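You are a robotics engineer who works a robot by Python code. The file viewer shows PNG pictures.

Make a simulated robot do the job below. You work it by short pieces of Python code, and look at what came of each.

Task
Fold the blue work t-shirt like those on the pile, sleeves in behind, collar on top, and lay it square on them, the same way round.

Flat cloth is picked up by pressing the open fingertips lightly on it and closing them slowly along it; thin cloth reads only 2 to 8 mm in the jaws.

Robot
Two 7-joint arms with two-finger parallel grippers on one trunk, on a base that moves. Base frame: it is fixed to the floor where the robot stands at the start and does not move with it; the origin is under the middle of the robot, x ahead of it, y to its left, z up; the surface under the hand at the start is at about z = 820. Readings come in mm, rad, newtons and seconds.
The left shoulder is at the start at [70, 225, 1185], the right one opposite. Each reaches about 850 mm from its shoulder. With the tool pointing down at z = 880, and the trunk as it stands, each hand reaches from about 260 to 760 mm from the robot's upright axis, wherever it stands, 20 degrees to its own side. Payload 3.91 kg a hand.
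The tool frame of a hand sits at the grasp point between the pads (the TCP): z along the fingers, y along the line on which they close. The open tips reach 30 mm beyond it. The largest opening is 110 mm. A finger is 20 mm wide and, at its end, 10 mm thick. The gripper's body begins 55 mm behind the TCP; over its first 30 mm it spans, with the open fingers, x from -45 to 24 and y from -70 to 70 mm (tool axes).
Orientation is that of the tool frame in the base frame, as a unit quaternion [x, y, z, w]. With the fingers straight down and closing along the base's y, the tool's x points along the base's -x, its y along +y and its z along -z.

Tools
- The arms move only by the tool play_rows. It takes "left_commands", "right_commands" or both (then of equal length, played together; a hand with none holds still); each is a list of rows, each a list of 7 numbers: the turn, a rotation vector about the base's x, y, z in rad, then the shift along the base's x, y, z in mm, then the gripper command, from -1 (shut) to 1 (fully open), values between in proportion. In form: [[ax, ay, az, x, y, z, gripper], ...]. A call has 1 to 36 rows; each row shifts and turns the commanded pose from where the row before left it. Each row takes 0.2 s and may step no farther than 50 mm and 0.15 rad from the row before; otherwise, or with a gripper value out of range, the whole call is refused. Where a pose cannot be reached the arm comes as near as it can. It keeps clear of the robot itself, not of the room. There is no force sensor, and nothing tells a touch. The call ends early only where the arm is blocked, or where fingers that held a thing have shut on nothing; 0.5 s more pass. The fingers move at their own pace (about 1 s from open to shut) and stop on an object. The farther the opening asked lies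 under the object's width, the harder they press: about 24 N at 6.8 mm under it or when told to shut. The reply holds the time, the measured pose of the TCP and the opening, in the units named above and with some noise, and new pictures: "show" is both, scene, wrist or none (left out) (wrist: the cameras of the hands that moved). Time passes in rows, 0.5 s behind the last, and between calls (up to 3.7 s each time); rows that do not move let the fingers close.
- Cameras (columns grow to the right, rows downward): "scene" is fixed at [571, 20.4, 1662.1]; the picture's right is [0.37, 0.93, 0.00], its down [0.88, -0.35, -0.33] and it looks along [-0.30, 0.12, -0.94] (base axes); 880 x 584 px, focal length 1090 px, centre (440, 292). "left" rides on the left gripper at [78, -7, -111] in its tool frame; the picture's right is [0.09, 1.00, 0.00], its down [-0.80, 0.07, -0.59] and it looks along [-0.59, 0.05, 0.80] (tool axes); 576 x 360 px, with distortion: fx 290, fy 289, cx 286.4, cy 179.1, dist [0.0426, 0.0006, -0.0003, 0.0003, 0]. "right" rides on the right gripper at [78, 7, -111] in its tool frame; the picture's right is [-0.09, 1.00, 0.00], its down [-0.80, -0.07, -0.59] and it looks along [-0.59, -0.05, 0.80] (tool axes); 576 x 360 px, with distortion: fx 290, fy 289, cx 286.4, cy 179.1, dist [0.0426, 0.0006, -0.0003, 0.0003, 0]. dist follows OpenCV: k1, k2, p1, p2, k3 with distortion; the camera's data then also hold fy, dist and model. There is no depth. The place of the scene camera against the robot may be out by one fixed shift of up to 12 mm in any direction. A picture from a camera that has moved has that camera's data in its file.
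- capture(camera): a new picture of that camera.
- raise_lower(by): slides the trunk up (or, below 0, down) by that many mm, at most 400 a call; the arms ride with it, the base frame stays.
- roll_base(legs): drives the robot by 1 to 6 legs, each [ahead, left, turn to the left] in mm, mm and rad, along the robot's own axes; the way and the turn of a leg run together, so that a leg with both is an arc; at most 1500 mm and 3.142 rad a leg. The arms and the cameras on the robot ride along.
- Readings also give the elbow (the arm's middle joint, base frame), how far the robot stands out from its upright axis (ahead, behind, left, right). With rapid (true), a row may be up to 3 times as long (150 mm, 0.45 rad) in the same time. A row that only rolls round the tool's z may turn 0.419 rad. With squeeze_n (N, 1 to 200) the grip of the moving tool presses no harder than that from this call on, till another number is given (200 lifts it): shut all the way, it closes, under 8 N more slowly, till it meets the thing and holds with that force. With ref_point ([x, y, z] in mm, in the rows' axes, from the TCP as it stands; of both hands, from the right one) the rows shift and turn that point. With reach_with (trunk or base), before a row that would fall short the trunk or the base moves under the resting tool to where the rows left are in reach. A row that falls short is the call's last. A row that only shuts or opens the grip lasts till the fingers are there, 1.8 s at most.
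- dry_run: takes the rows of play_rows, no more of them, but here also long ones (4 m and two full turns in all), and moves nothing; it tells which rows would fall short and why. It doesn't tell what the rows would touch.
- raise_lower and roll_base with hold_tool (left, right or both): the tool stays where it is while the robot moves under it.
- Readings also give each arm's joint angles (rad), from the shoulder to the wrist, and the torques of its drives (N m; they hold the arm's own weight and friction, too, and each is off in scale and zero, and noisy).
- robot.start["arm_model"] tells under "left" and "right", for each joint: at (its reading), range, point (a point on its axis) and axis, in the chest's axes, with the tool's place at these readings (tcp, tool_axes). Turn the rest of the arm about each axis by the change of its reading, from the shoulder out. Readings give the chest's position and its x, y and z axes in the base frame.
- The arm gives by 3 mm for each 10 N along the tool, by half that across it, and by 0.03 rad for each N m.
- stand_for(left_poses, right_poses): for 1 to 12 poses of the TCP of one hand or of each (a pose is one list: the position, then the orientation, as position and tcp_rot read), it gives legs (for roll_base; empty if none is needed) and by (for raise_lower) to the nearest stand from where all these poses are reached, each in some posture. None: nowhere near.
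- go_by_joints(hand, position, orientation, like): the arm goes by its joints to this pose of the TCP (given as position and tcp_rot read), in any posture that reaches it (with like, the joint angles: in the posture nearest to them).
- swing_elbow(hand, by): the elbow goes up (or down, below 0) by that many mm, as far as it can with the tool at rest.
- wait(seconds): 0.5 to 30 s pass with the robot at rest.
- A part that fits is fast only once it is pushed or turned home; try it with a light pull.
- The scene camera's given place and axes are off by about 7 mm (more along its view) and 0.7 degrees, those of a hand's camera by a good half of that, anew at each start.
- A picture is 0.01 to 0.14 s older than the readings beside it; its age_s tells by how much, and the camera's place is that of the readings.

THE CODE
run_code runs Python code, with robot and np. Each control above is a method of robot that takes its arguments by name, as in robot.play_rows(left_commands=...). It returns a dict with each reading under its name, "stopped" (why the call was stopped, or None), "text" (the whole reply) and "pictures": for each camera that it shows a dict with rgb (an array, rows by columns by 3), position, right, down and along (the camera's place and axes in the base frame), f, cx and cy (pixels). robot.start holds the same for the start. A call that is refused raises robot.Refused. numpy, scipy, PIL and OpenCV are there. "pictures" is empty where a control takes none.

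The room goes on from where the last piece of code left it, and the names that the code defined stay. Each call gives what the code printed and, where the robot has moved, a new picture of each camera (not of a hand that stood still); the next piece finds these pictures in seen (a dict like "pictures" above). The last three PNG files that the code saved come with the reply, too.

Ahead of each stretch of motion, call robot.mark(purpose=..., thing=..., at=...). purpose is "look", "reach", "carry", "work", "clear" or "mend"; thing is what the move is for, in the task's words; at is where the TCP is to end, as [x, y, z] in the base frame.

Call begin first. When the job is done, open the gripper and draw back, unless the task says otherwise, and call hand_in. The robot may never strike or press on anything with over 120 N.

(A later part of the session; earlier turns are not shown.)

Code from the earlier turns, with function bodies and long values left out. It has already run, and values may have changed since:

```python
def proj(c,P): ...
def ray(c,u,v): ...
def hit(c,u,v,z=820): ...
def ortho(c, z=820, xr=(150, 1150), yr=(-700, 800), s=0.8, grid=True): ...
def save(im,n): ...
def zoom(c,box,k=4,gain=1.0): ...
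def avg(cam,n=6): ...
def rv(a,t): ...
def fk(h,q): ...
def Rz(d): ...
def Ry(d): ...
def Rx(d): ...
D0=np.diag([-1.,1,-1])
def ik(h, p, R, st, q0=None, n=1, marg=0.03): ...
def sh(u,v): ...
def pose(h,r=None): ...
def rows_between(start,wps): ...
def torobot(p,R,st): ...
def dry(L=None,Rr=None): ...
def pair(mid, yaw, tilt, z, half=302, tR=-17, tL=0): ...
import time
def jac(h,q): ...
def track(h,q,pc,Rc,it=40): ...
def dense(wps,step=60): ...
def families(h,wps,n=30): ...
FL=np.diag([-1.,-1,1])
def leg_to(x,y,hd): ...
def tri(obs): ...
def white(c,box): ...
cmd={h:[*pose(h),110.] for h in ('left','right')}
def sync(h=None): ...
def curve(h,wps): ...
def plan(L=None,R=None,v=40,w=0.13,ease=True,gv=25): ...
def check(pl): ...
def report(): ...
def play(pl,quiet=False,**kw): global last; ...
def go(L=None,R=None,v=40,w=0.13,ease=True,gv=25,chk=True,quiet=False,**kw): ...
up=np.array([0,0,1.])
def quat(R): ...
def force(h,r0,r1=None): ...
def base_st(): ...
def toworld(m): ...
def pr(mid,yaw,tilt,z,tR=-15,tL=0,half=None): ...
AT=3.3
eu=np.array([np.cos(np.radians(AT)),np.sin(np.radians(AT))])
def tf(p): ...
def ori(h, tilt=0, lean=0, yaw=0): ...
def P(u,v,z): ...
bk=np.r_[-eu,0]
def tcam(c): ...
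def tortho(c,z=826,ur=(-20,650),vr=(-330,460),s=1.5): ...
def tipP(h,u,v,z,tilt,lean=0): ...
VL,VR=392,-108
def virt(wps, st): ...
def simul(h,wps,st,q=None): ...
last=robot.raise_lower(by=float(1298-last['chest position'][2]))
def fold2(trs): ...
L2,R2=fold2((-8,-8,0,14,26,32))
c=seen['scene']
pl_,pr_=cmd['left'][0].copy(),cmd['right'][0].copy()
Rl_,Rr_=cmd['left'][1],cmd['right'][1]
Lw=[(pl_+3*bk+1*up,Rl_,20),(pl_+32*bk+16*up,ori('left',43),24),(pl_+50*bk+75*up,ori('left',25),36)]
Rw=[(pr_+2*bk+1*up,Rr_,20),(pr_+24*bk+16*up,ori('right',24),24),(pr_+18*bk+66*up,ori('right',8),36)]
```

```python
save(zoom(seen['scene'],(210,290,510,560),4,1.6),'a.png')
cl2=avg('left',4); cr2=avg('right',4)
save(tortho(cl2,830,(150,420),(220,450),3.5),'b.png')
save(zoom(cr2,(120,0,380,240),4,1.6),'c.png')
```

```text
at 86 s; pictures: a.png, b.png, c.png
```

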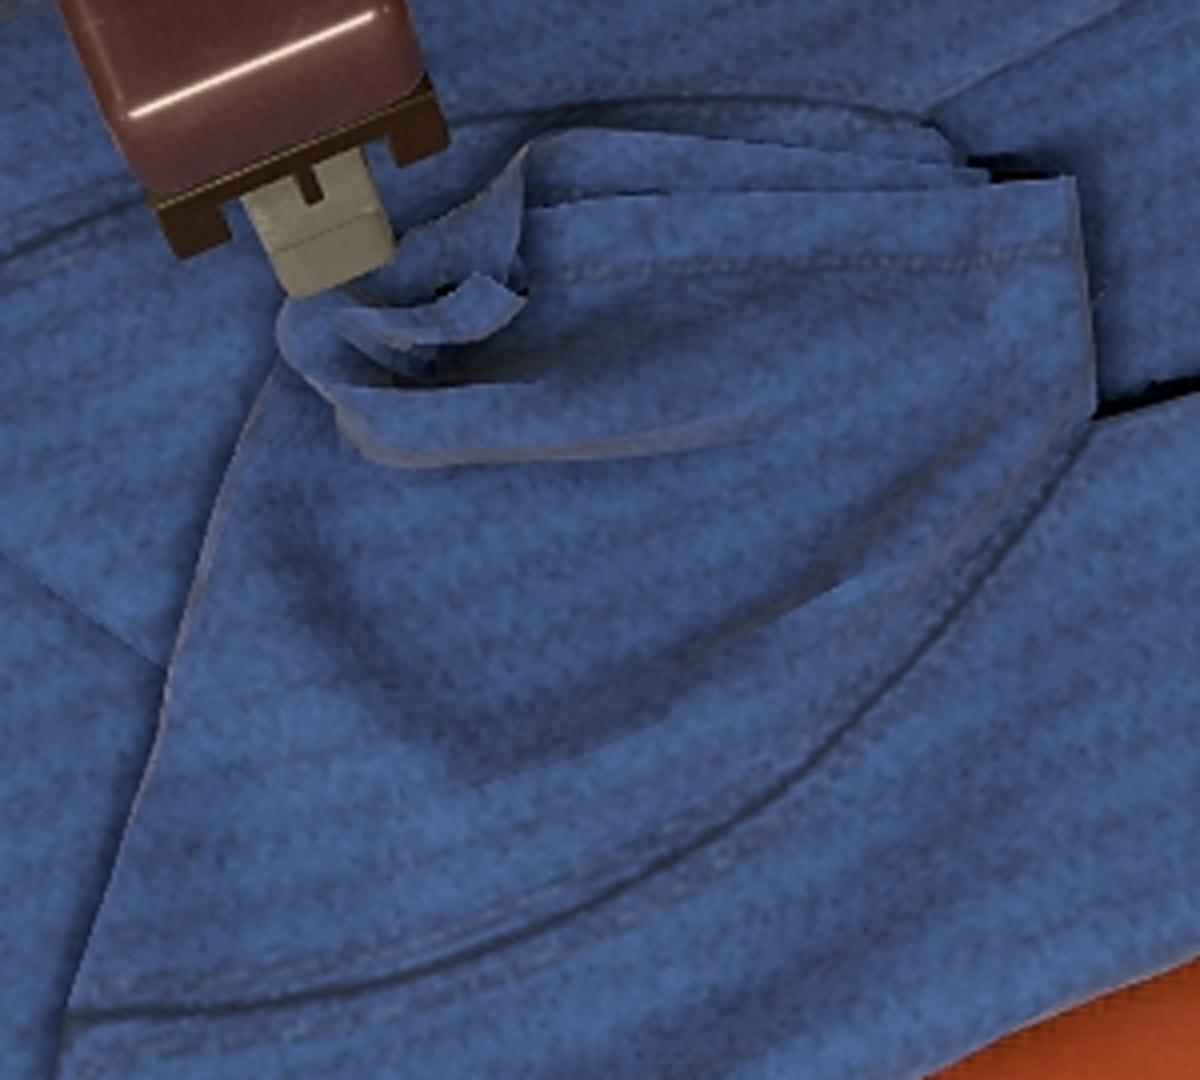

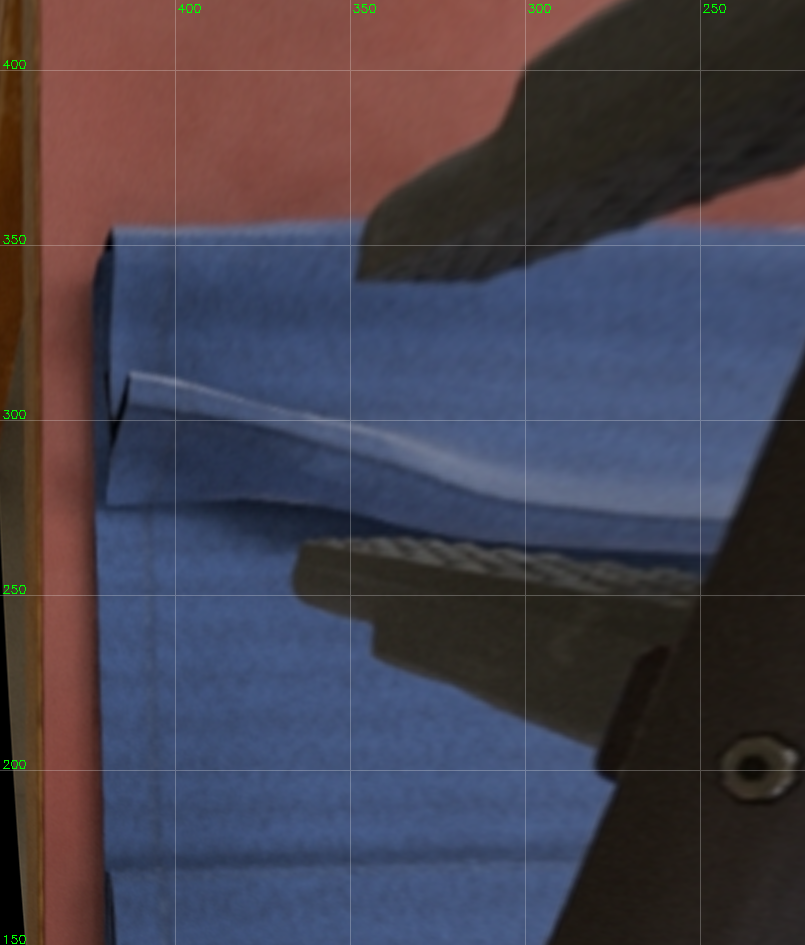

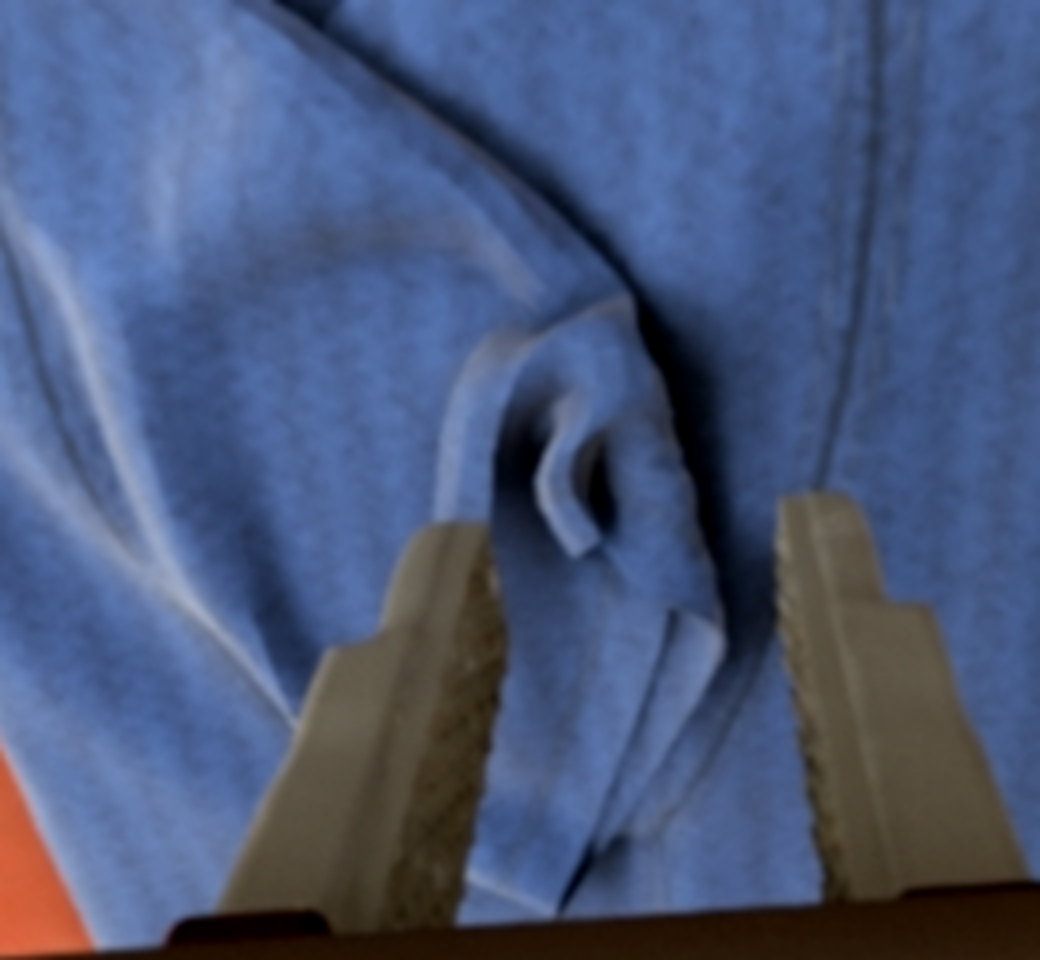

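```python
def sc(c):
    d=dict(c); d['position']=c['position']-np.r_[6.5*eu,0]; return d
c=sc(seen['scene'])
for a,b in (((475,275),(590,555)),((530,145),(722,640)),((1075,178),(555,915)),((400,460),(455,375)),((280,330),(630,297))):
    p,e=tri([(c,210+a[0]/4,290+a[1]/4),(cr2,120+b[0]/4,b[1]/4)]); print(tf(p),p[2],e)
```

```text
[177.64 -87.73] 863.4008390262499 [array([ 0.3, -0.8]), array([-0.6, -0.7])]
[155.77 -67.27] 859.1362135052626 [array([ 0.5, -2.3]), array([-1.8, -1.5])]
[204.3  26.1] 847.0395203963695 [array([-0.,  0.]), array([0., 0.])]
[ 201.56 -115.64] 847.9240402448561 [array([-0.5,  0.7]), array([0.5, 0.7])]
[ 167.76 -127.17] 845.6768317601346 [array([-0.7,  1.1]), array([0.8, 1.3])]
at 86 s; pictures: none, as the robot has not moved
```

```python
sync()
def tw(h,u,v,z,tilt,g): return (*tipP(h,u,v,z,tilt),g)
Lw=[tw('left',326,398,868,20,8),tw('left',330,398,832,18,0),tw('left',300,398,829.5,18,0),tw('left',255,398,829.5,18,0),tw('left',232,398,838,16,0),tw('left',225,398,880,8,14)]
Rw=[tw('right',228,-103,880,10,8),tw('right',236,-103,839,10,0),tw('right',195,-103,836.5,10,0),tw('right',145,-103,836,8,0),tw('right',118,-103,842,4,0),tw('right',122,-103,880,0,14)]
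if check(plan(Lw,Rw,v=16)):
    robot.mark(purpose='work',thing='blue t-shirt: smooth the sleeve tip and the flap edge flat',at=[float(v) for v in Rw[-2][0]])
    go(Lw,Rw,v=16,chk=False)
```

```text
20 rows: every row is in reach
left [340.4 511.1 909.8] err [-0.15  0.05  0.09] rot 0.005 w 14.0 q [ 1.56  1.02 -2.    1.86 -1.04 -0.2   0.54] tq [12.42 -0.42  7.84 -0.18  0.29  0.11  0.09]
right [270.3   5.2 910.6] err [-0.43  0.01  0.6 ] rot 0.002 w 15.1 q [ 1.33  1.03 -1.96  2.45 -1.26 -0.54  1.62] tq [ 8.27  0.9   4.19  3.28 -0.05  0.05  0.02]
t 91.0 stopped None chest [-4.5, 119.0, 1298.3] base [-7.9, 115.7, 0.315]
at 91 s; pictures: scene, right, left
```

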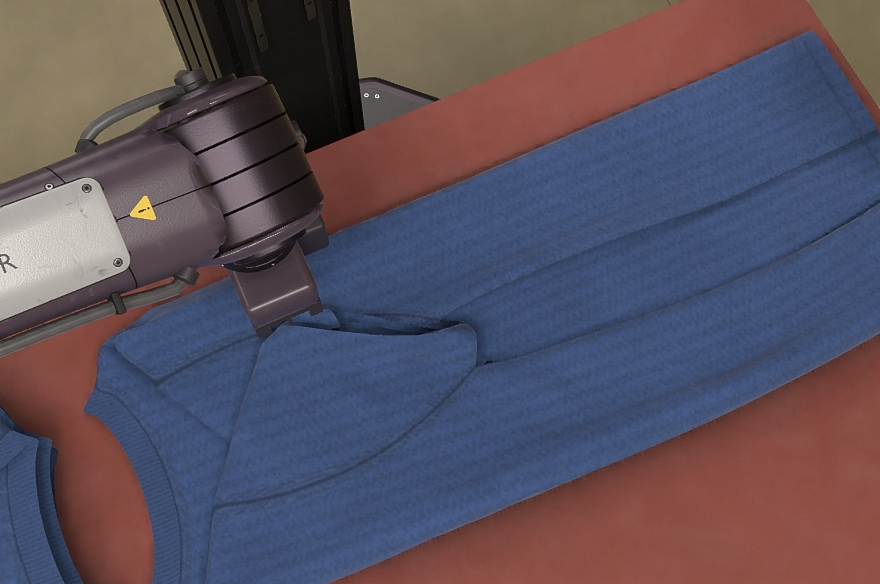

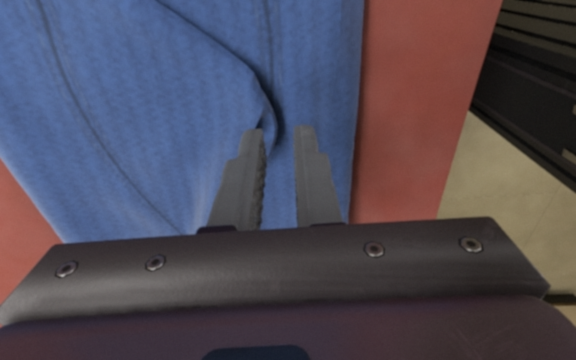

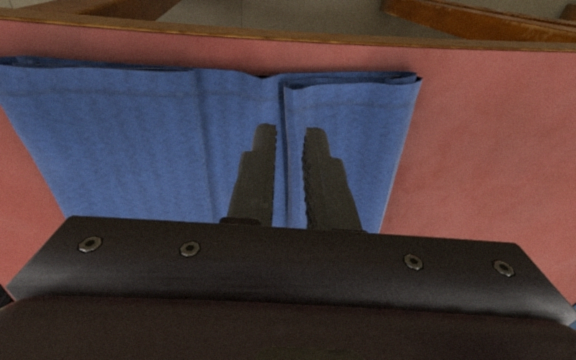

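```python
save(tortho(sc(seen['scene']),830,(0,450),(-330,460),1.6),'a.png')
save(tortho(seen['left'],829,(20,420),(220,450),2.5),'b.png')
save(tortho(seen['right'],832,(20,420),(-230,50),2.5),'c.png')
```

```text
at 91 s; pictures: a.png, b.png, c.png
```

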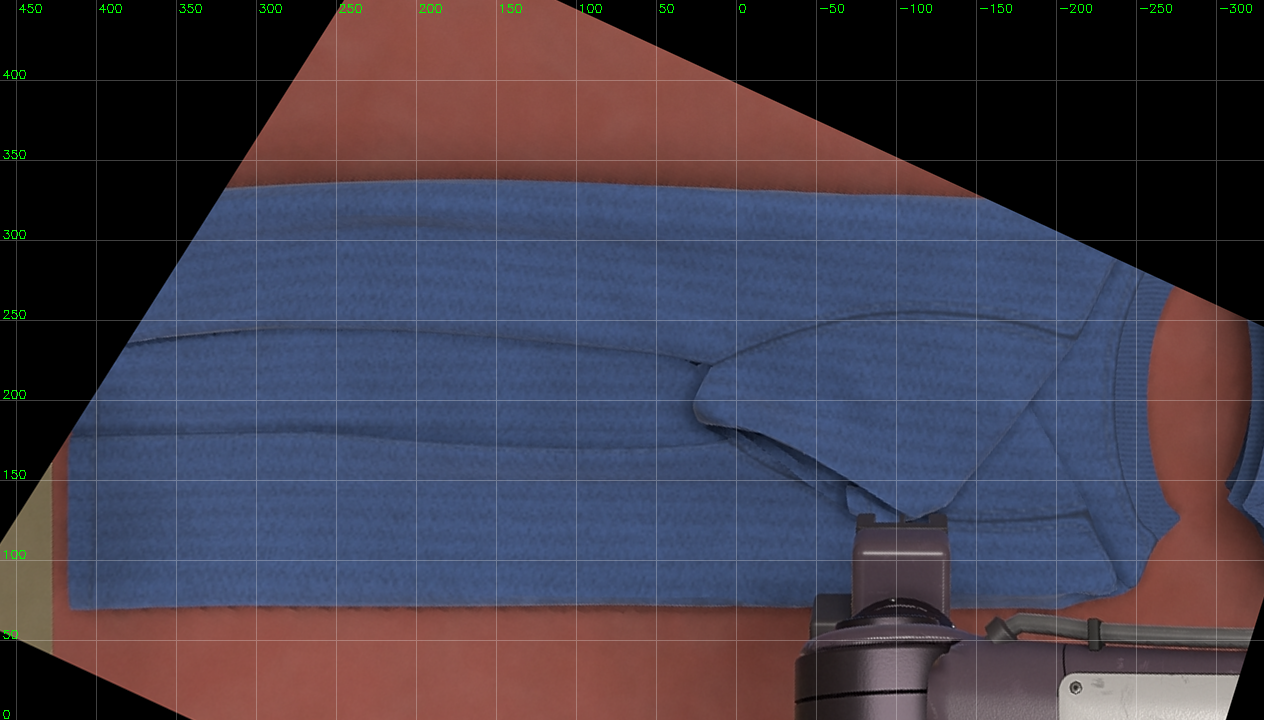

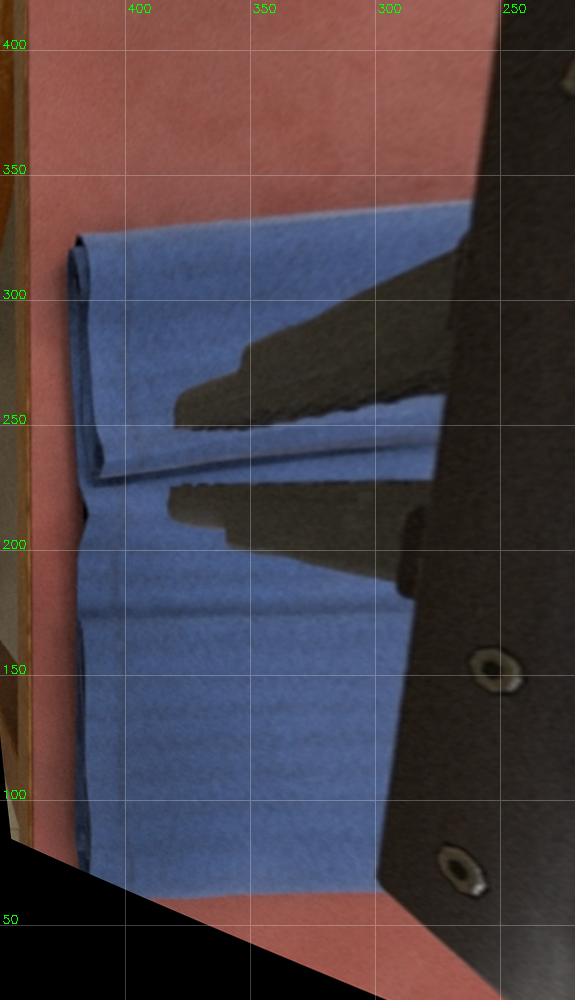

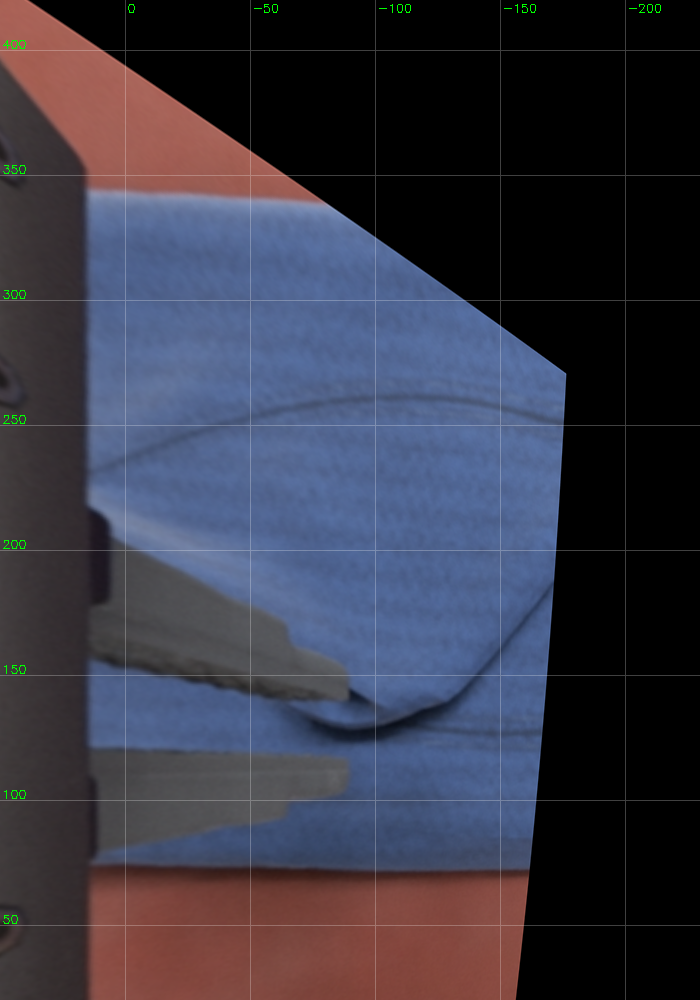

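```python
sync()
robot.mark(purpose='mend',thing='blue t-shirt: roll the second fold back out to the width of the pile',at=[float(v) for v in P(318,-165,857)])
Lw=[tw('left',262,362,868,0,0),tw('left',272,355,840,0,0)]
Rw=[tw('right',240,-155,872,0,0),tw('right',274,-165,840,0,0)]
go(Lw,Rw,v=32,quiet=True); rf=last; sync()
go([tw('left',272,355,827.5,0,0)],[tw('right',274,-165,827.5,0,0)],v=5,chk=False)
print(force('left',rf),force('right',rf))
```

```text
7 rows: every row is in reach
left [393.7 470.8 857.6] err [-0.41 -0.27  0.1 ] rot 0.003 w 0.0 q [ 1.45  0.66 -2.    1.5  -1.06 -0.06  0.58] tq [15.37 -0.08  7.44 -0.57  0.07  0.16  0.12]
right [425.7 -47.5 857.3] err [-0.34  0.45 -0.2 ] rot 0.006 w 0.0 q [ 1.35  1.14 -1.96  1.95 -1.05 -0.29  1.  ] tq [11.18  1.93  6.15  2.05 -0.13  0.05 -0.02]
t 94.7 stopped None chest [-3.4, 118.5, 1299.6] base [-7.9, 115.7, 0.315]
[ 0.73 -0.34 -1.09] [-0.08 -0.25  1.25]
at 95 s; pictures: scene, right, left
```

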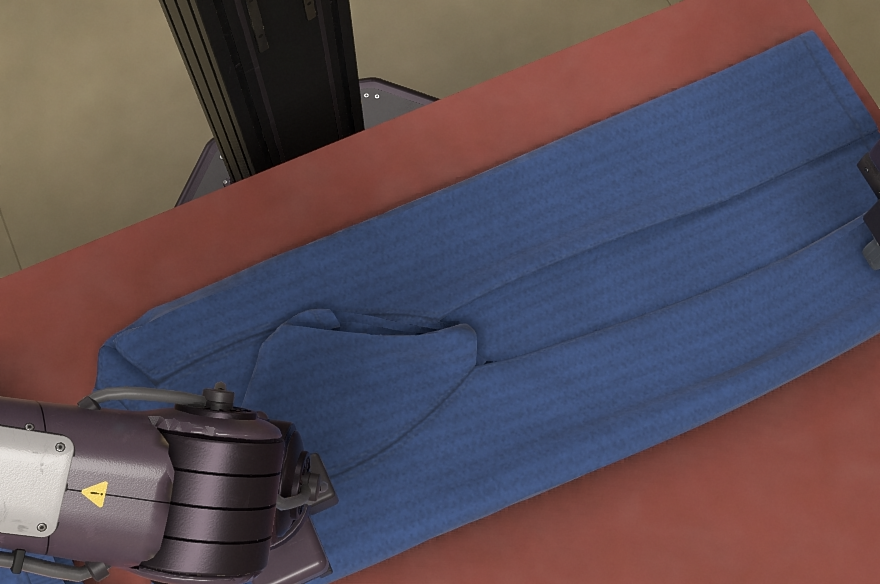

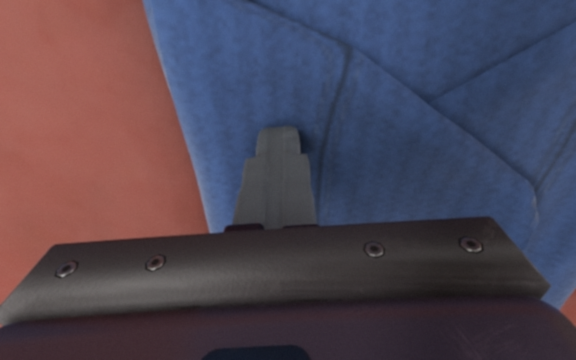

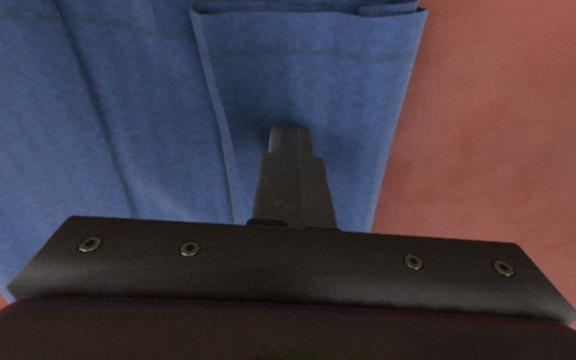

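```python
go([tw('left',273,355,826,0,0),tw('left',297,355,826,0,0)],[tw('right',275,-165,826.2,0,0),tw('right',299,-165,826.2,0,0)],v=8,ease=False,chk=False)
print(force('left',rf),force('right',rf))
```

```text
left [418.3 471.6 856.2] err [-0.77 -0.91  0.2 ] rot 0.005 w 0.0 q [ 1.44  0.59 -1.98  1.38 -1.07 -0.02  0.56] tq [16.64  0.56  7.14 -0.65  0.17  0.12  0.16]
right [450.7 -45.7 856.6] err [-0.3   0.81  0.4 ] rot 0.007 w 0.0 q [ 1.36  1.1  -1.94  1.87 -1.06 -0.24  0.97] tq [12.57  2.42  6.69  1.83  0.09 -0.12 -0.01]
t 95.9 stopped None chest [-3.0, 118.4, 1299.6] base [-7.9, 115.7, 0.315]
[ 1.28 -1.51 -3.44] [-1.12  0.53 -1.63]
at 96 s; pictures: scene, right, left
```

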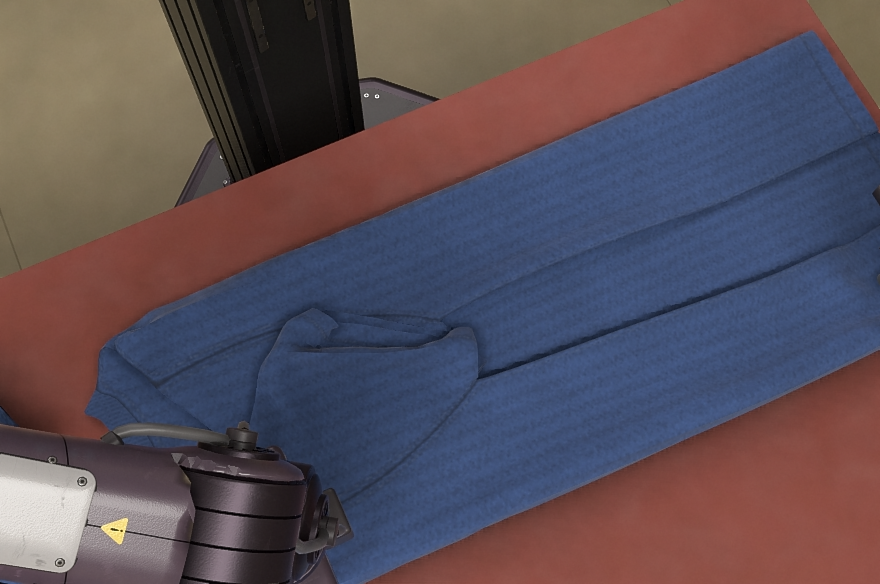

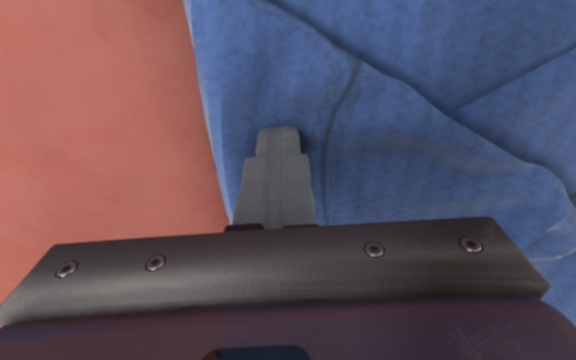

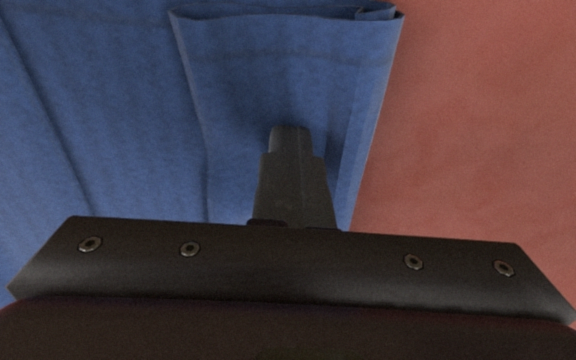

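```python
go([tw('left',318,355,826,0,0)],[tw('right',320,-165,826.2,0,0)],v=8,ease=False,chk=False)
c=robot.capture(camera='scene')['pictures']['scene']
save(tortho(sc(c),830,(0,450),(-330,460),1.6),'a.png')
```

```text
left [439.6 472.9 856.6] err [-0.44 -0.82  0.6 ] rot 0.005 w 0.0 q [ 1.44  0.53 -1.98  1.28 -1.08  0.02  0.53] tq [17.06 -0.36  7.12 -1.68  0.13  0.25  0.07]
right [471.7 -45.1 856.3] err [-0.27  0.21  0.1 ] rot 0.007 w 0.0 q [ 1.36  1.07 -1.92  1.79 -1.07 -0.21  0.94] tq [12.9   2.45  6.49  1.5   0.1  -0.16  0.01]
t 97.1 stopped None chest [-2.9, 118.3, 1299.6] base [-7.9, 115.7, 0.315]
at 97 s; pictures: scene, right, left, a.png
```

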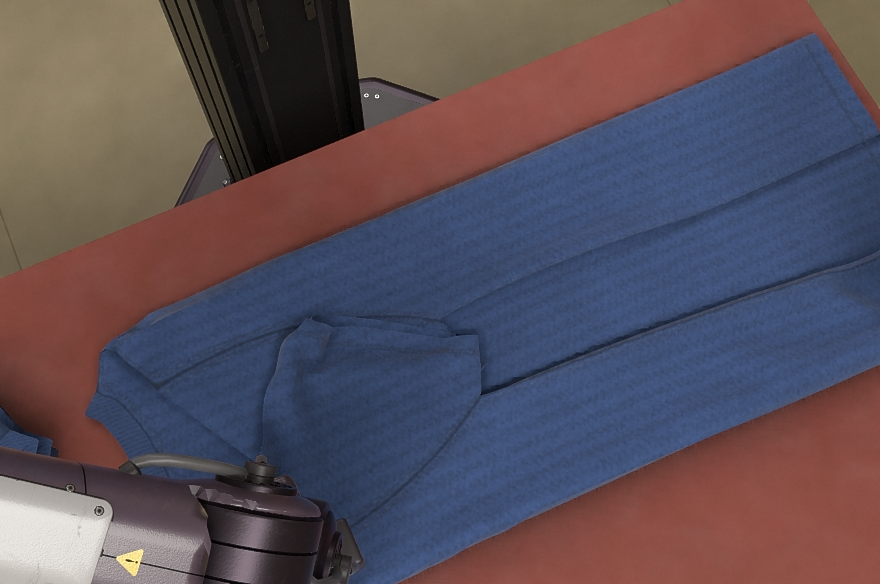

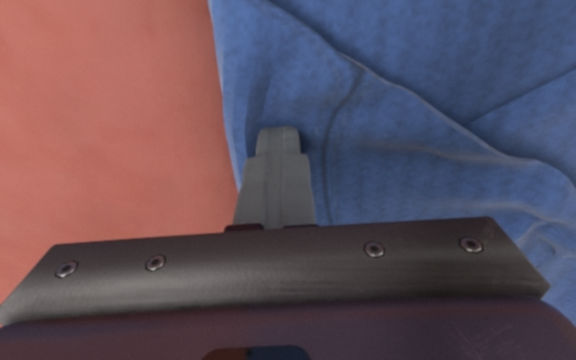

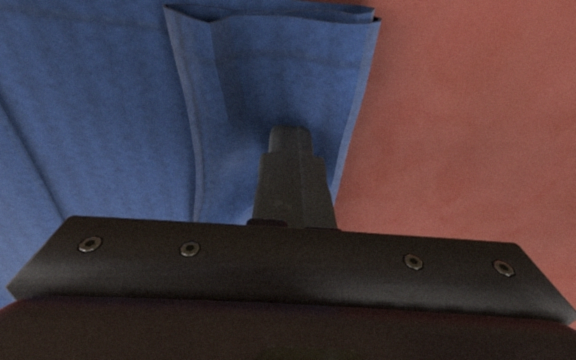

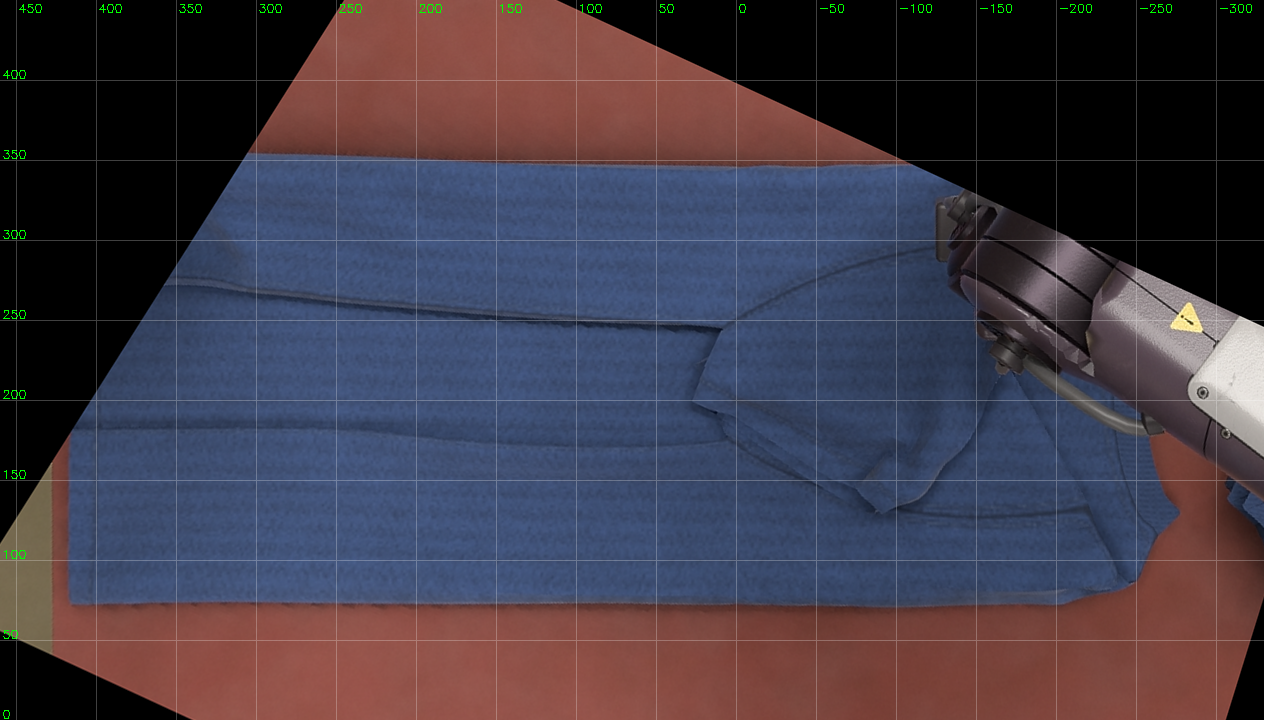

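```python
def o3(far,tilt=0,lean=0):
    # closing along the table's length; tilt>0: fingers point left (+v); lean>0: fingers point away from the robot
    R=Rz(AT)@Rx(tilt)@Ry(-lean)@D0
    return R@FL if far else R
def t3(far,u,v,z,tilt,g=None,lean=0):
    R=o3(far,tilt,lean); w=(P(u,v,z)-30*R[:,2],R); return w if g is None else (*w,g)
print(o3(0,30)[:,2],o3(1,0,20)[:,2],o3(1)[:,0])
def fold3(far,u,v0=376,v1=-186,tl=(-6,-8,0,14,28,36)):
    c0=(v0+v1)/2; r=(v0-v1)/2; W=[]
    for th,t in zip((20,50,90,130,160,180),tl):
        W.append(t3(far,u,c0+r*np.cos(np.radians(th)),825+0.78*r*np.sin(np.radians(th))+24*th/180,t))
    return W
def links(h,q,st):
    a,b,J,Pp=jac(h,q); C=Rz(st[2]); o=np.array([st[0],st[1],st[3]])
    pts=[Pp[1],Pp[3],Pp[4],Pp[5],a-50*b[:,2]]; pts=[C@(p+[4,0,0])+o for p in pts]
    return np.concatenate([np.linspace(pts[i],pts[i+1],n) for i,n in zip(range(4),(6,8,2,4))])
def both(Lw,Rw,st,qL=None,qR=None):
    q={'left':np.array(last['left_joint angles']) if qL is None else qL,'right':np.array(last['right_joint angles']) if qR is None else qR}
    C=Rz(st[2]).T; E=0;M=9;Dm=1e3;Tm=1e3;Z=2e3
    for i in range(len(Lw)):
        K={}
        for h,W in (('left',Lw),('right',Rw)):
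            p,R=W[i][:2]; e,q[h],el,m=track(h,q[h],C@(p-[st[0],st[1],st[3]])-[4,0,0],C@R,40 if i==0 else 22); E=max(E,e);M=min(M,m); K[h]=links(h,q[h],st)
            Tm=min(Tm,np.linalg.norm(K[h][8:,:2]-st[:2],axis=1).min()); Z=min(Z,K[h][:14,2].min())
        if E>15: return (round(E),)
        Dm=min(Dm,np.linalg.norm(K['left'][:,None]-K['right'][None],axis=2).min())
    return round(E),round(M,2),round(Dm),round(Tm),round(Z)
UN,UF=98,326
WN=[t3(0,UN,394,823,0)]+fold3(0,UN); WF=[t3(1,UF,394,823,0)]+fold3(1,UF)
t=time.time()
for name,Lw,Rw,hds,vs in (('Lfar',WF,WN,(-15,-30,-45,-60),(120,200,280,360)),('Rfar',WN,WF,(15,30,45,60),(-160,-80,0,80))):
  for hd in hds:
    for vb in vs:
      for ub in (-160,-240):
        for cz in (1300,):
            st=(*sh(ub,vb),AT+hd,cz); r=both(Lw,Rw,st)
            if r[0]<8: print(name,hd,vb,ub,cz,r)
print(time.time()-t)
```

```text
[-0.03  0.5  -0.87] [ 0.34  0.02 -0.94] [1.   0.06 0.  ]
3.001272439956665
at 97 s; pictures: none, as the robot has not moved
```

```python
def one(h,W,st):
    C=Rz(st[2]).T; q=np.array(last[h+'_joint angles']); E=[]
    for i,w in enumerate(W):
        e,q,el,m=track(h,q,C@(w[0]-[st[0],st[1],st[3]])-[4,0,0],C@w[1],40 if i==0 else 20); E.append(round(e))
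    return E
t=time.time(); res=[]
for name,Lw,Rw,hds,vs in (('Lfar',WF,WN,(0,-15,-30,-45),(0,80,160,240)),('Rfar',WN,WF,(0,15,30,45),(-160,-80,0,80,160))):
  for hd in hds:
    for vb in vs:
      for ub in (-155,-220,-290):
        for cz in (1200,1300):
            st=(*sh(ub,vb),AT+hd,cz); a=one('left',Lw,st); b=one('right',Rw,st)
            res.append((max(a+b),name,hd,vb,ub,cz,a,b))
res.sort(key=lambda r:r[0])
for r in res[:24]: print(r)
print(time.time()-t)
```

```text
(87, 'Lfar', -15, 80, -155, 1300, [0, 0, 0, 0, 0, 81, 87], [84, 74, 50, 74, 44, 29, 21])
(97, 'Rfar', 45, -80, -220, 1300, [0, 0, 0, 0, 72, 78, 97], [95, 71, 7, 0, 0, 0, 0])
(108, 'Lfar', 0, 0, -155, 1300, [0, 0, 0, 0, 3, 88, 92], [108, 101, 69, 75, 43, 4, 9])
(113, 'Lfar', -30, 80, -155, 1300, [0, 0, 0, 0, 0, 32, 73], [113, 101, 77, 74, 50, 30, 16])
(121, 'Lfar', -30, 160, -155, 1300, [0, 0, 0, 0, 0, 77, 121], [48, 45, 47, 99, 63, 50, 30])
(121, 'Lfar', -45, 160, -155, 1300, [0, 0, 0, 0, 0, 65, 121], [60, 61, 52, 97, 74, 43, 20])
(124, 'Lfar', 0, 0, -220, 1300, [0, 0, 0, 0, 23, 77, 110], [124, 117, 76, 70, 34, 12, 7])
(124, 'Lfar', -30, 160, -220, 1200, [0, 0, 0, 0, 13, 85, 119], [124, 122, 74, 0, 0, 0, 0])
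(129, 'Rfar', 45, -80, -290, 1300, [0, 0, 0, 0, 90, 107, 129], [119, 95, 47, 0, 0, 0, 0])
(130, 'Rfar', 30, -160, -155, 1200, [0, 0, 0, 0, 25, 80, 114], [130, 118, 68, 0, 0, 0, 0])
(131, 'Lfar', -30, 160, -220, 1300, [0, 0, 0, 0, 21, 89, 131], [80, 74, 52, 75, 67, 38, 17])
(135, 'Lfar', -45, 240, -155, 1300, [0, 0, 0, 0, 0, 116, 135], [14, 16, 49, 87, 81, 62, 18])
(137, 'Lfar', -15, 80, -155, 1200, [0, 0, 0, 0, 0, 100, 137], [125, 127, 99, 60, 0, 0, 0])
(138, 'Rfar', 45, -160, -155, 1300, [0, 0, 0, 0, 16, 107, 135], [138, 118, 50, 0, 0, 0, 0])
(140, 'Lfar', -15, 80, -220, 1200, [0, 0, 0, 0, 14, 102, 140], [136, 125, 83, 28, 0, 0, 0])
(140, 'Rfar', 30, -160, -220, 1200, [0, 0, 0, 0, 0, 74, 112], [140, 126, 80, 0, 0, 0, 0])
(141, 'Rfar', 15, 0, -290, 1300, [0, 0, 0, 0, 35, 125, 113], [141, 119, 68, 0, 0, 0, 0])
(141, 'Rfar', 30, -80, -155, 1300, [0, 0, 0, 0, 44, 117, 141], [93, 74, 24, 0, 0, 0, 0])
(141, 'Rfar', 45, -160, -155, 1200, [0, 0, 0, 0, 0, 105, 141], [121, 114, 48, 0, 0, 0, 0])
(142, 'Lfar', -30, 80, -220, 1300, [0, 0, 0, 0, 0, 47, 88], [142, 130, 102, 68, 51, 25, 6])
(143, 'Lfar', 0, 0, -155, 1200, [0, 0, 0, 0, 6, 87, 121], [143, 131, 110, 87, 51, 20, 0])
(144, 'Rfar', 45, 0, -220, 1300, [0, 0, 0, 0, 118, 122, 144], [25, 7, 0, 0, 0, 0, 0])
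(145, 'Lfar', -15, 160, -155, 1300, [0, 0, 0, 0, 34, 115, 145], [24, 21, 58, 95, 58, 49, 36])
(145, 'Rfar', 30, 0, -290, 1300, [0, 0, 0, 0, 85, 124, 145], [133, 113, 50, 0, 0, 0, 0])
26.385989904403687
at 97 s; pictures: none, as the robot has not moved
```

```python
def fold3(far,u,dv=0):
    A=[t3(far,u,394,823,0),t3(far,u,366,885,-5),t3(far,u,315,965,-4),t3(far,u,250,1015,4)]
    B=[t3(far,u,-125+dv,965,20),t3(far,u,-172+dv,895,32),t3(far,u,-186+dv,849,36)]
    return A,B
t=time.time(); res=[]
for dv in (310,):
  WN=sum(fold3(0,UN,dv),[]); WF=sum(fold3(1,UF,dv),[])
  for hd in (15,25,35,45):
    for vb in (-80,-20,40,100):
      for ub in (-160,-220,-280):
        for cz in (1200,1300):
            st=(*sh(ub,vb),AT+hd,cz); r=both(WN,WF,st)
            if r[0]<8: print(dv,hd,vb,ub,cz,r)
print(time.time()-t, tf(base_st()[:2]))
```

```text
6.59039044380188 [-149.8    23.36]
at 97 s; pictures: none, as the robot has not moved
```

```python
res=[]
dv=310
WN=sum(fold3(0,UN,dv),[]); WF=sum(fold3(1,UF,dv),[])
for hd in (15,30,45,60):
    for vb in (-80,-20,40,100):
      for ub in (-160,-220,-280):
        for cz in (1200,1300):
            st=(*sh(ub,vb),AT+hd,cz); a=one('left',WN,st); b=one('right',WF,st)
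            res.append((max(a+b),hd,vb,ub,cz,a,b))
res.sort(key=lambda r:r[0])
for r in res[:25]: print(r)
```

```text
(41, 30, -20, -160, 1200, [0, 0, 0, 0, 4, 30, 41], [39, 33, 1, 0, 0, 0, 0])
(46, 45, -80, -160, 1200, [0, 0, 0, 0, 0, 5, 29], [46, 40, 0, 0, 0, 0, 0])
(51, 30, -20, -220, 1200, [0, 0, 0, 0, 0, 6, 29], [51, 45, 18, 0, 0, 0, 0])
(52, 60, -80, -220, 1300, [0, 0, 0, 0, 7, 52, 0], [27, 12, 0, 0, 0, 0, 0])
(53, 30, -20, -160, 1300, [0, 0, 0, 0, 7, 28, 36], [53, 42, 2, 0, 0, 0, 0])
(53, 60, -80, -160, 1300, [0, 0, 0, 0, 0, 40, 53], [5, 0, 0, 0, 0, 0, 0])
(54, 60, 40, -220, 1300, [0, 0, 0, 0, 54, 13, 24], [0, 0, 0, 0, 0, 0, 0])
(56, 60, -80, -280, 1300, [29, 17, 4, 1, 32, 6, 17], [56, 31, 0, 0, 0, 0, 0])
(57, 15, 100, -220, 1300, [0, 0, 0, 2, 32, 43, 55], [57, 47, 9, 0, 0, 0, 0])
(57, 30, 40, -220, 1200, [0, 0, 0, 0, 0, 34, 57], [26, 15, 0, 0, 0, 0, 0])
(57, 45, -20, -160, 1200, [0, 0, 0, 0, 0, 33, 57], [0, 0, 0, 0, 0, 0, 0])
(57, 45, -20, -160, 1300, [0, 0, 0, 0, 0, 39, 57], [16, 0, 0, 0, 0, 0, 0])
(57, 60, -80, -160, 1200, [0, 0, 0, 0, 0, 36, 57], [0, 0, 0, 0, 0, 0, 0])
(58, 15, 100, -280, 1200, [0, 0, 0, 0, 0, 30, 52], [58, 52, 24, 0, 0, 0, 0])
(58, 45, 100, -280, 1300, [0, 0, 0, 0, 58, 41, 53], [0, 0, 0, 0, 0, 0, 0])
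(59, 30, 40, -160, 1300, [0, 0, 0, 0, 22, 45, 59], [18, 7, 0, 0, 0, 0, 0])
(59, 30, 40, -220, 1300, [0, 0, 0, 0, 0, 40, 59], [55, 24, 0, 0, 0, 0, 0])
(60, 15, 100, -220, 1200, [0, 0, 0, 1, 29, 44, 60], [44, 39, 6, 0, 0, 0, 0])
(61, 60, 40, -280, 1300, [1, 21, 17, 27, 29, 50, 61], [0, 0, 0, 0, 0, 0, 0])
(62, 45, -20, -220, 1300, [0, 0, 0, 0, 0, 47, 62], [42, 26, 0, 0, 0, 0, 0])
(63, 30, 40, -160, 1200, [0, 0, 0, 0, 19, 45, 63], [3, 0, 0, 0, 0, 0, 0])
(64, 45, -20, -220, 1200, [0, 0, 0, 0, 0, 43, 64], [21, 18, 0, 0, 0, 0, 0])
(68, 30, -20, -220, 1300, [0, 0, 0, 0, 0, 13, 32], [68, 55, 18, 0, 0, 0, 0])
(68, 45, -80, -160, 1300, [0, 0, 0, 0, 0, 13, 31], [68, 51, 0, 0, 0, 0, 0])
(69, 45, -20, -280, 1300, [0, 0, 0, 0, 7, 57, 0], [69, 45, 8, 0, 0, 0, 0])
at 97 s; pictures: none, as the robot has not moved
```

```python
def fold3(far,u,dv=0,te=30):
    A=[t3(far,u,394,823,0),t3(far,u,368,885,-5),t3(far,u,335,940,-2),t3(far,u,292,985,6)]
    B=[t3(far,u,-150+dv,940,16),t3(far,u,-176+dv,890,te-4),t3(far,u,-186+dv,849,te)]
    return A,B
t=time.time()
for dv in (380,420):
  WN=sum(fold3(0,UN,dv),[]); WF=sum(fold3(1,UF,dv),[])
  for hd in (25,35,45,55):
    for vb in (-60,-20,23,70):
      for ub in (-150,-200):
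        for cz in (1200,1300):
            st=(*sh(ub,vb),AT+hd,cz); r=both(WN,WF,st)
            if r[0]<5: print(dv,hd,vb,ub,cz,r)
print(time.time()-t)
```

```text
380 45 -20 -150 1200 (4, np.float64(0.0), 180, 253, 1104)
420 45 -20 -150 1200 (0, np.float64(0.05), 180, 267, 1104)
420 55 -60 -150 1200 (0, np.float64(0.02), 185, 288, 1104)
420 55 -60 -150 1300 (3, np.float64(0.0), 176, 308, 1099)
420 55 -60 -200 1200 (2, np.float64(0.0), 154, 314, 1091)
8.477734327316284
at 97 s; pictures: none, as the robot has not moved
```

```python
def lay4(far,u,te=25):
    return [t3(far,u,v,z,tl) for v,z,tl in ((-320,1250,0),(-410,1160,5),(-500,1070,10),(-590,980,te-8),(-675,880,te))]
t=time.time(); res=[]
WN,WF=lay4(0,108),lay4(1,318)
for hd in (-10,-25,-40,-55):
    for vb in (-500,-440,-380,-320,-260):
      for ub in (-150,-220,-290):
        for cz in (1250,1350,1440):
            st=(*sh(ub,vb),AT+hd,cz); a=one('left',WF,st); b=one('right',WN,st) if max(a)<60 else [99]
            res.append((max(a+b),hd,vb,ub,cz,a,b))
res.sort(key=lambda r:r[0])
for r in res[:16]: print(r)
print(time.time()-t)
```

```text
(42, -25, -440, -150, 1350, [6, 0, 0, 0, 40], [41, 42, 11, 0, 0])
(43, -25, -440, -220, 1250, [36, 0, 0, 0, 43], [21, 0, 0, 0, 0])
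(48, -25, -440, -150, 1250, [48, 0, 0, 0, 28], [6, 33, 23, 0, 0])
(55, -25, -440, -220, 1350, [0, 0, 0, 0, 55], [31, 8, 0, 0, 0])
(55, -40, -320, -150, 1250, [55, 0, 0, 0, 44], [0, 0, 0, 0, 0])
(59, -25, -440, -150, 1440, [0, 0, 0, 0, 59], [55, 35, 0, 0, 0])
(66, -10, -500, -150, 1250, [0, 0, 0, 0, 47], [29, 62, 66, 12, 0])
(72, -10, -500, -150, 1440, [0, 0, 0, 0, 39], [72, 66, 22, 0, 0])
(74, -10, -500, -150, 1350, [0, 0, 0, 0, 18], [60, 74, 49, 0, 0])
(75, -25, -500, -220, 1350, [47, 0, 0, 0, 49], [75, 10, 0, 0, 0])
(87, -25, -500, -150, 1440, [40, 0, 0, 0, 28], [87, 37, 1, 0, 0])
(99, -10, -500, -220, 1250, [6, 0, 0, 0, 76], [99])
(99, -10, -500, -220, 1350, [0, 0, 0, 0, 85], [99])
(99, -10, -500, -220, 1440, [0, 0, 0, 11, 99], [99])
(99, -10, -500, -290, 1250, [19, 0, 0, 21, 90], [99])
(99, -10, -440, -150, 1250, [0, 0, 0, 8, 78], [99])
7.404113531112671
at 97 s; pictures: none, as the robot has not moved
```

```python
WN=sum(fold3(0,UN,420),[]); WF=sum(fold3(1,UF,420),[])
for st in [(*sh(-150,-20),AT+45,1200),(*sh(-150,-40),AT+50,1200),(*sh(-150,-40),AT+50,1240),(*sh(-150,-60),AT+55,1250)]:
    a=virt([t3(0,UN,394,880,0)]+WN,st); b=virt([t3(1,UF,394,880,0)]+WF,st)
    print(np.round(st),end=' '); check(plan(a,b))
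```

```text
[  -6.   72.   48. 1200.] 23 rows: every row is in reach
[  -4.   52.   53. 1200.] 22 rows: every row is in reach
[  -4.   52.   53. 1240.] 22 rows: every row is in reach
[  -3.   32.   58. 1250.] 21 rows: every row is in reach
at 97 s; pictures: scene
```

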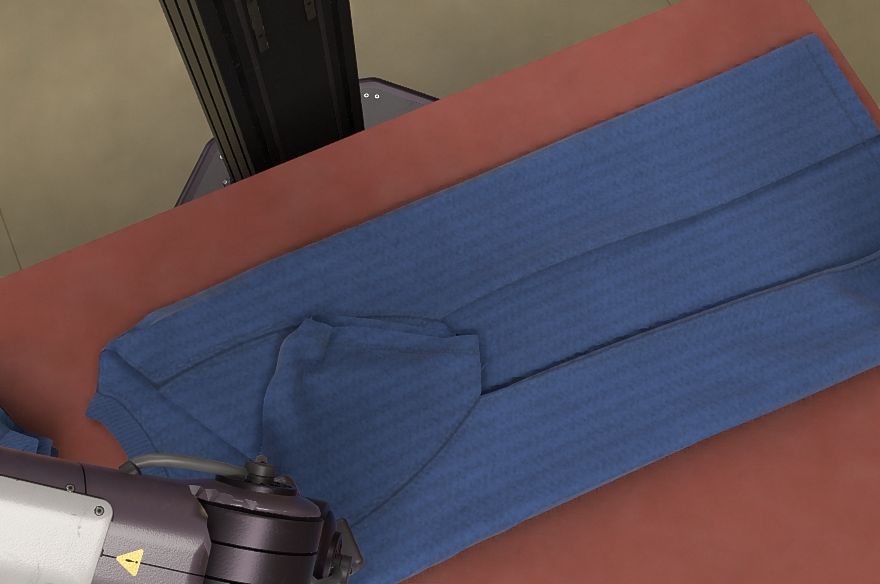

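```python
ST3=(*sh(-155,-40),AT+50,1240)
sync()
a=virt([t3(0,UN,385,900,0)],ST3)[0]; b=virt([t3(1,UF,385,900,0)],ST3)[0]; print(a[0],b[0])
Lw=[(cmd['left'][0]+45*up,cmd['left'][1],6),(*a,46)]; Rw=[(cmd['right'][0]+45*up,cmd['right'][1],6),(*b,46)]
robot.mark(purpose='reach',thing='blue t-shirt: both corners of the hem',at=[float(v) for v in P(UN,394,856)])
if go(Lw,Rw,v=36,w=0.145):
    last=robot.roll_base(legs=[leg_to(*ST3[:3])]); print(last['stopped'])
    last=robot.raise_lower(by=float(ST3[3]-last['chest position'][2])); sync(); report()
```

```text
[431.68 342.42 989.6 ] [625.14 221.76 989.6 ]
12 rows: every row is in reach
left [431.8 343.8 989. ] err [ 0.12  1.38 -0.6 ] rot 0.008 w 44.7 q [ 1.75  0.38 -1.95  1.62 -1.25  0.14  1.93] tq [16.12  0.24  8.05 -2.02  0.01  0.26  0.09]
right [624.6 222.2 989.4] err [-0.54  0.44 -0.2 ] rot 0.004 w 44.7 q [ 1.67  0.04 -2.1   0.76 -1.26  0.44  0.06] tq [22.33  0.28  4.47 -3.19  0.03  0.07 -0.05]
t 100.8 stopped None chest [-2.2, 119.8, 1298.0] base [-7.9, 115.7, 0.315]
None
left [220.3 492.5 931.4] err [0. 0. 0.] rot 0.000 w 44.7 q [ 1.75  0.38 -1.95  1.62 -1.25  0.15  1.93] tq [16.   -0.26  7.94 -2.    0.08  0.18  0.02]
right [447.3 504.4 931.9] err [0. 0. 0.] rot 0.000 w 44.7 q [ 1.68  0.04 -2.11  0.76 -1.26  0.45  0.07] tq [21.58 -0.09  4.09 -3.41  0.1   0.07 -0.07]
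t 104.3 stopped None chest [-5.8, 59.1, 1238.3] base [-6.2, 55.1, 0.933]
at 104 s; pictures: scene, right, left
```

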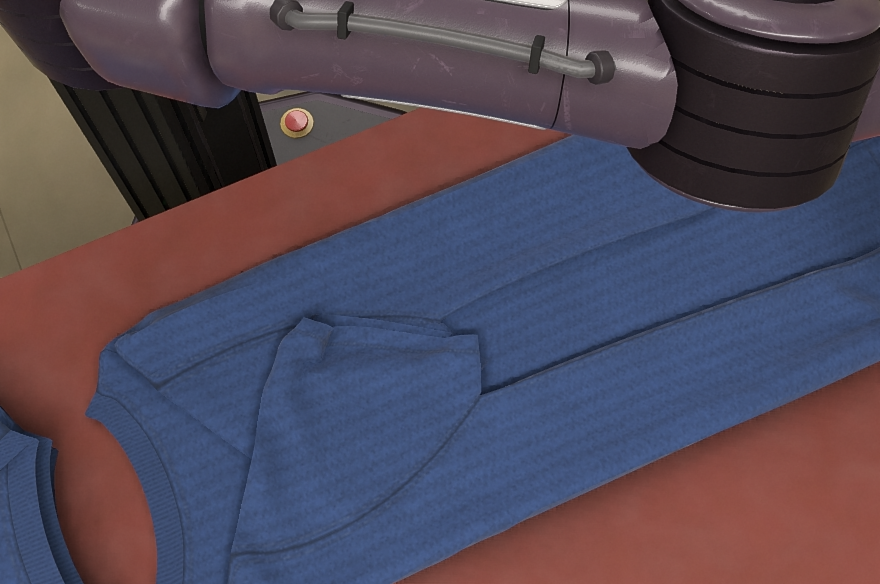

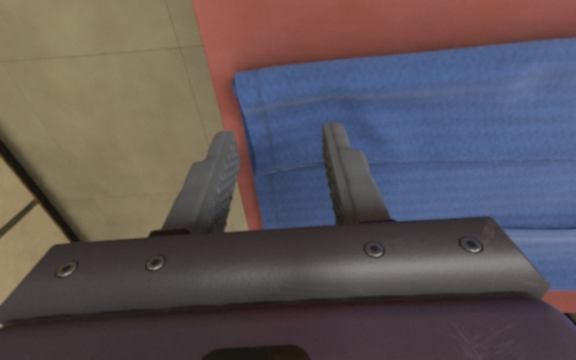

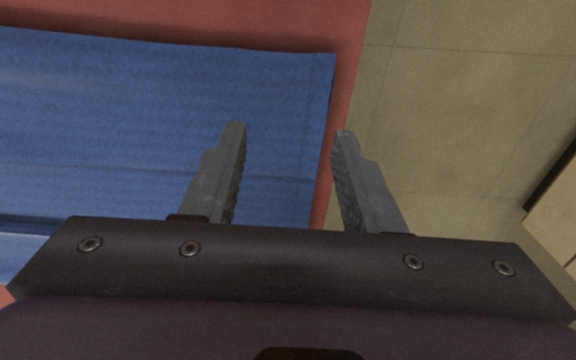

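```python
save(tortho(sc(seen['scene']),830,(0,450),(-330,460),1.6),'a.png')
save(np.hstack([tortho(seen['left'],829,(20,420),(260,450),2.5),tortho(seen['right'],829,(20,420),(260,450),2.5)]),'b.png')
print(tf(hit(seen['left'],335,54,830)),tf(hit(seen['right'],235,72,830)),tf(hit(sc(seen['scene']),86,412,826)))
```

```text
[ 68.85 416.92] [345.09 419.71] [ 127.13 -276.56]
at 104 s; pictures: a.png, b.png
```

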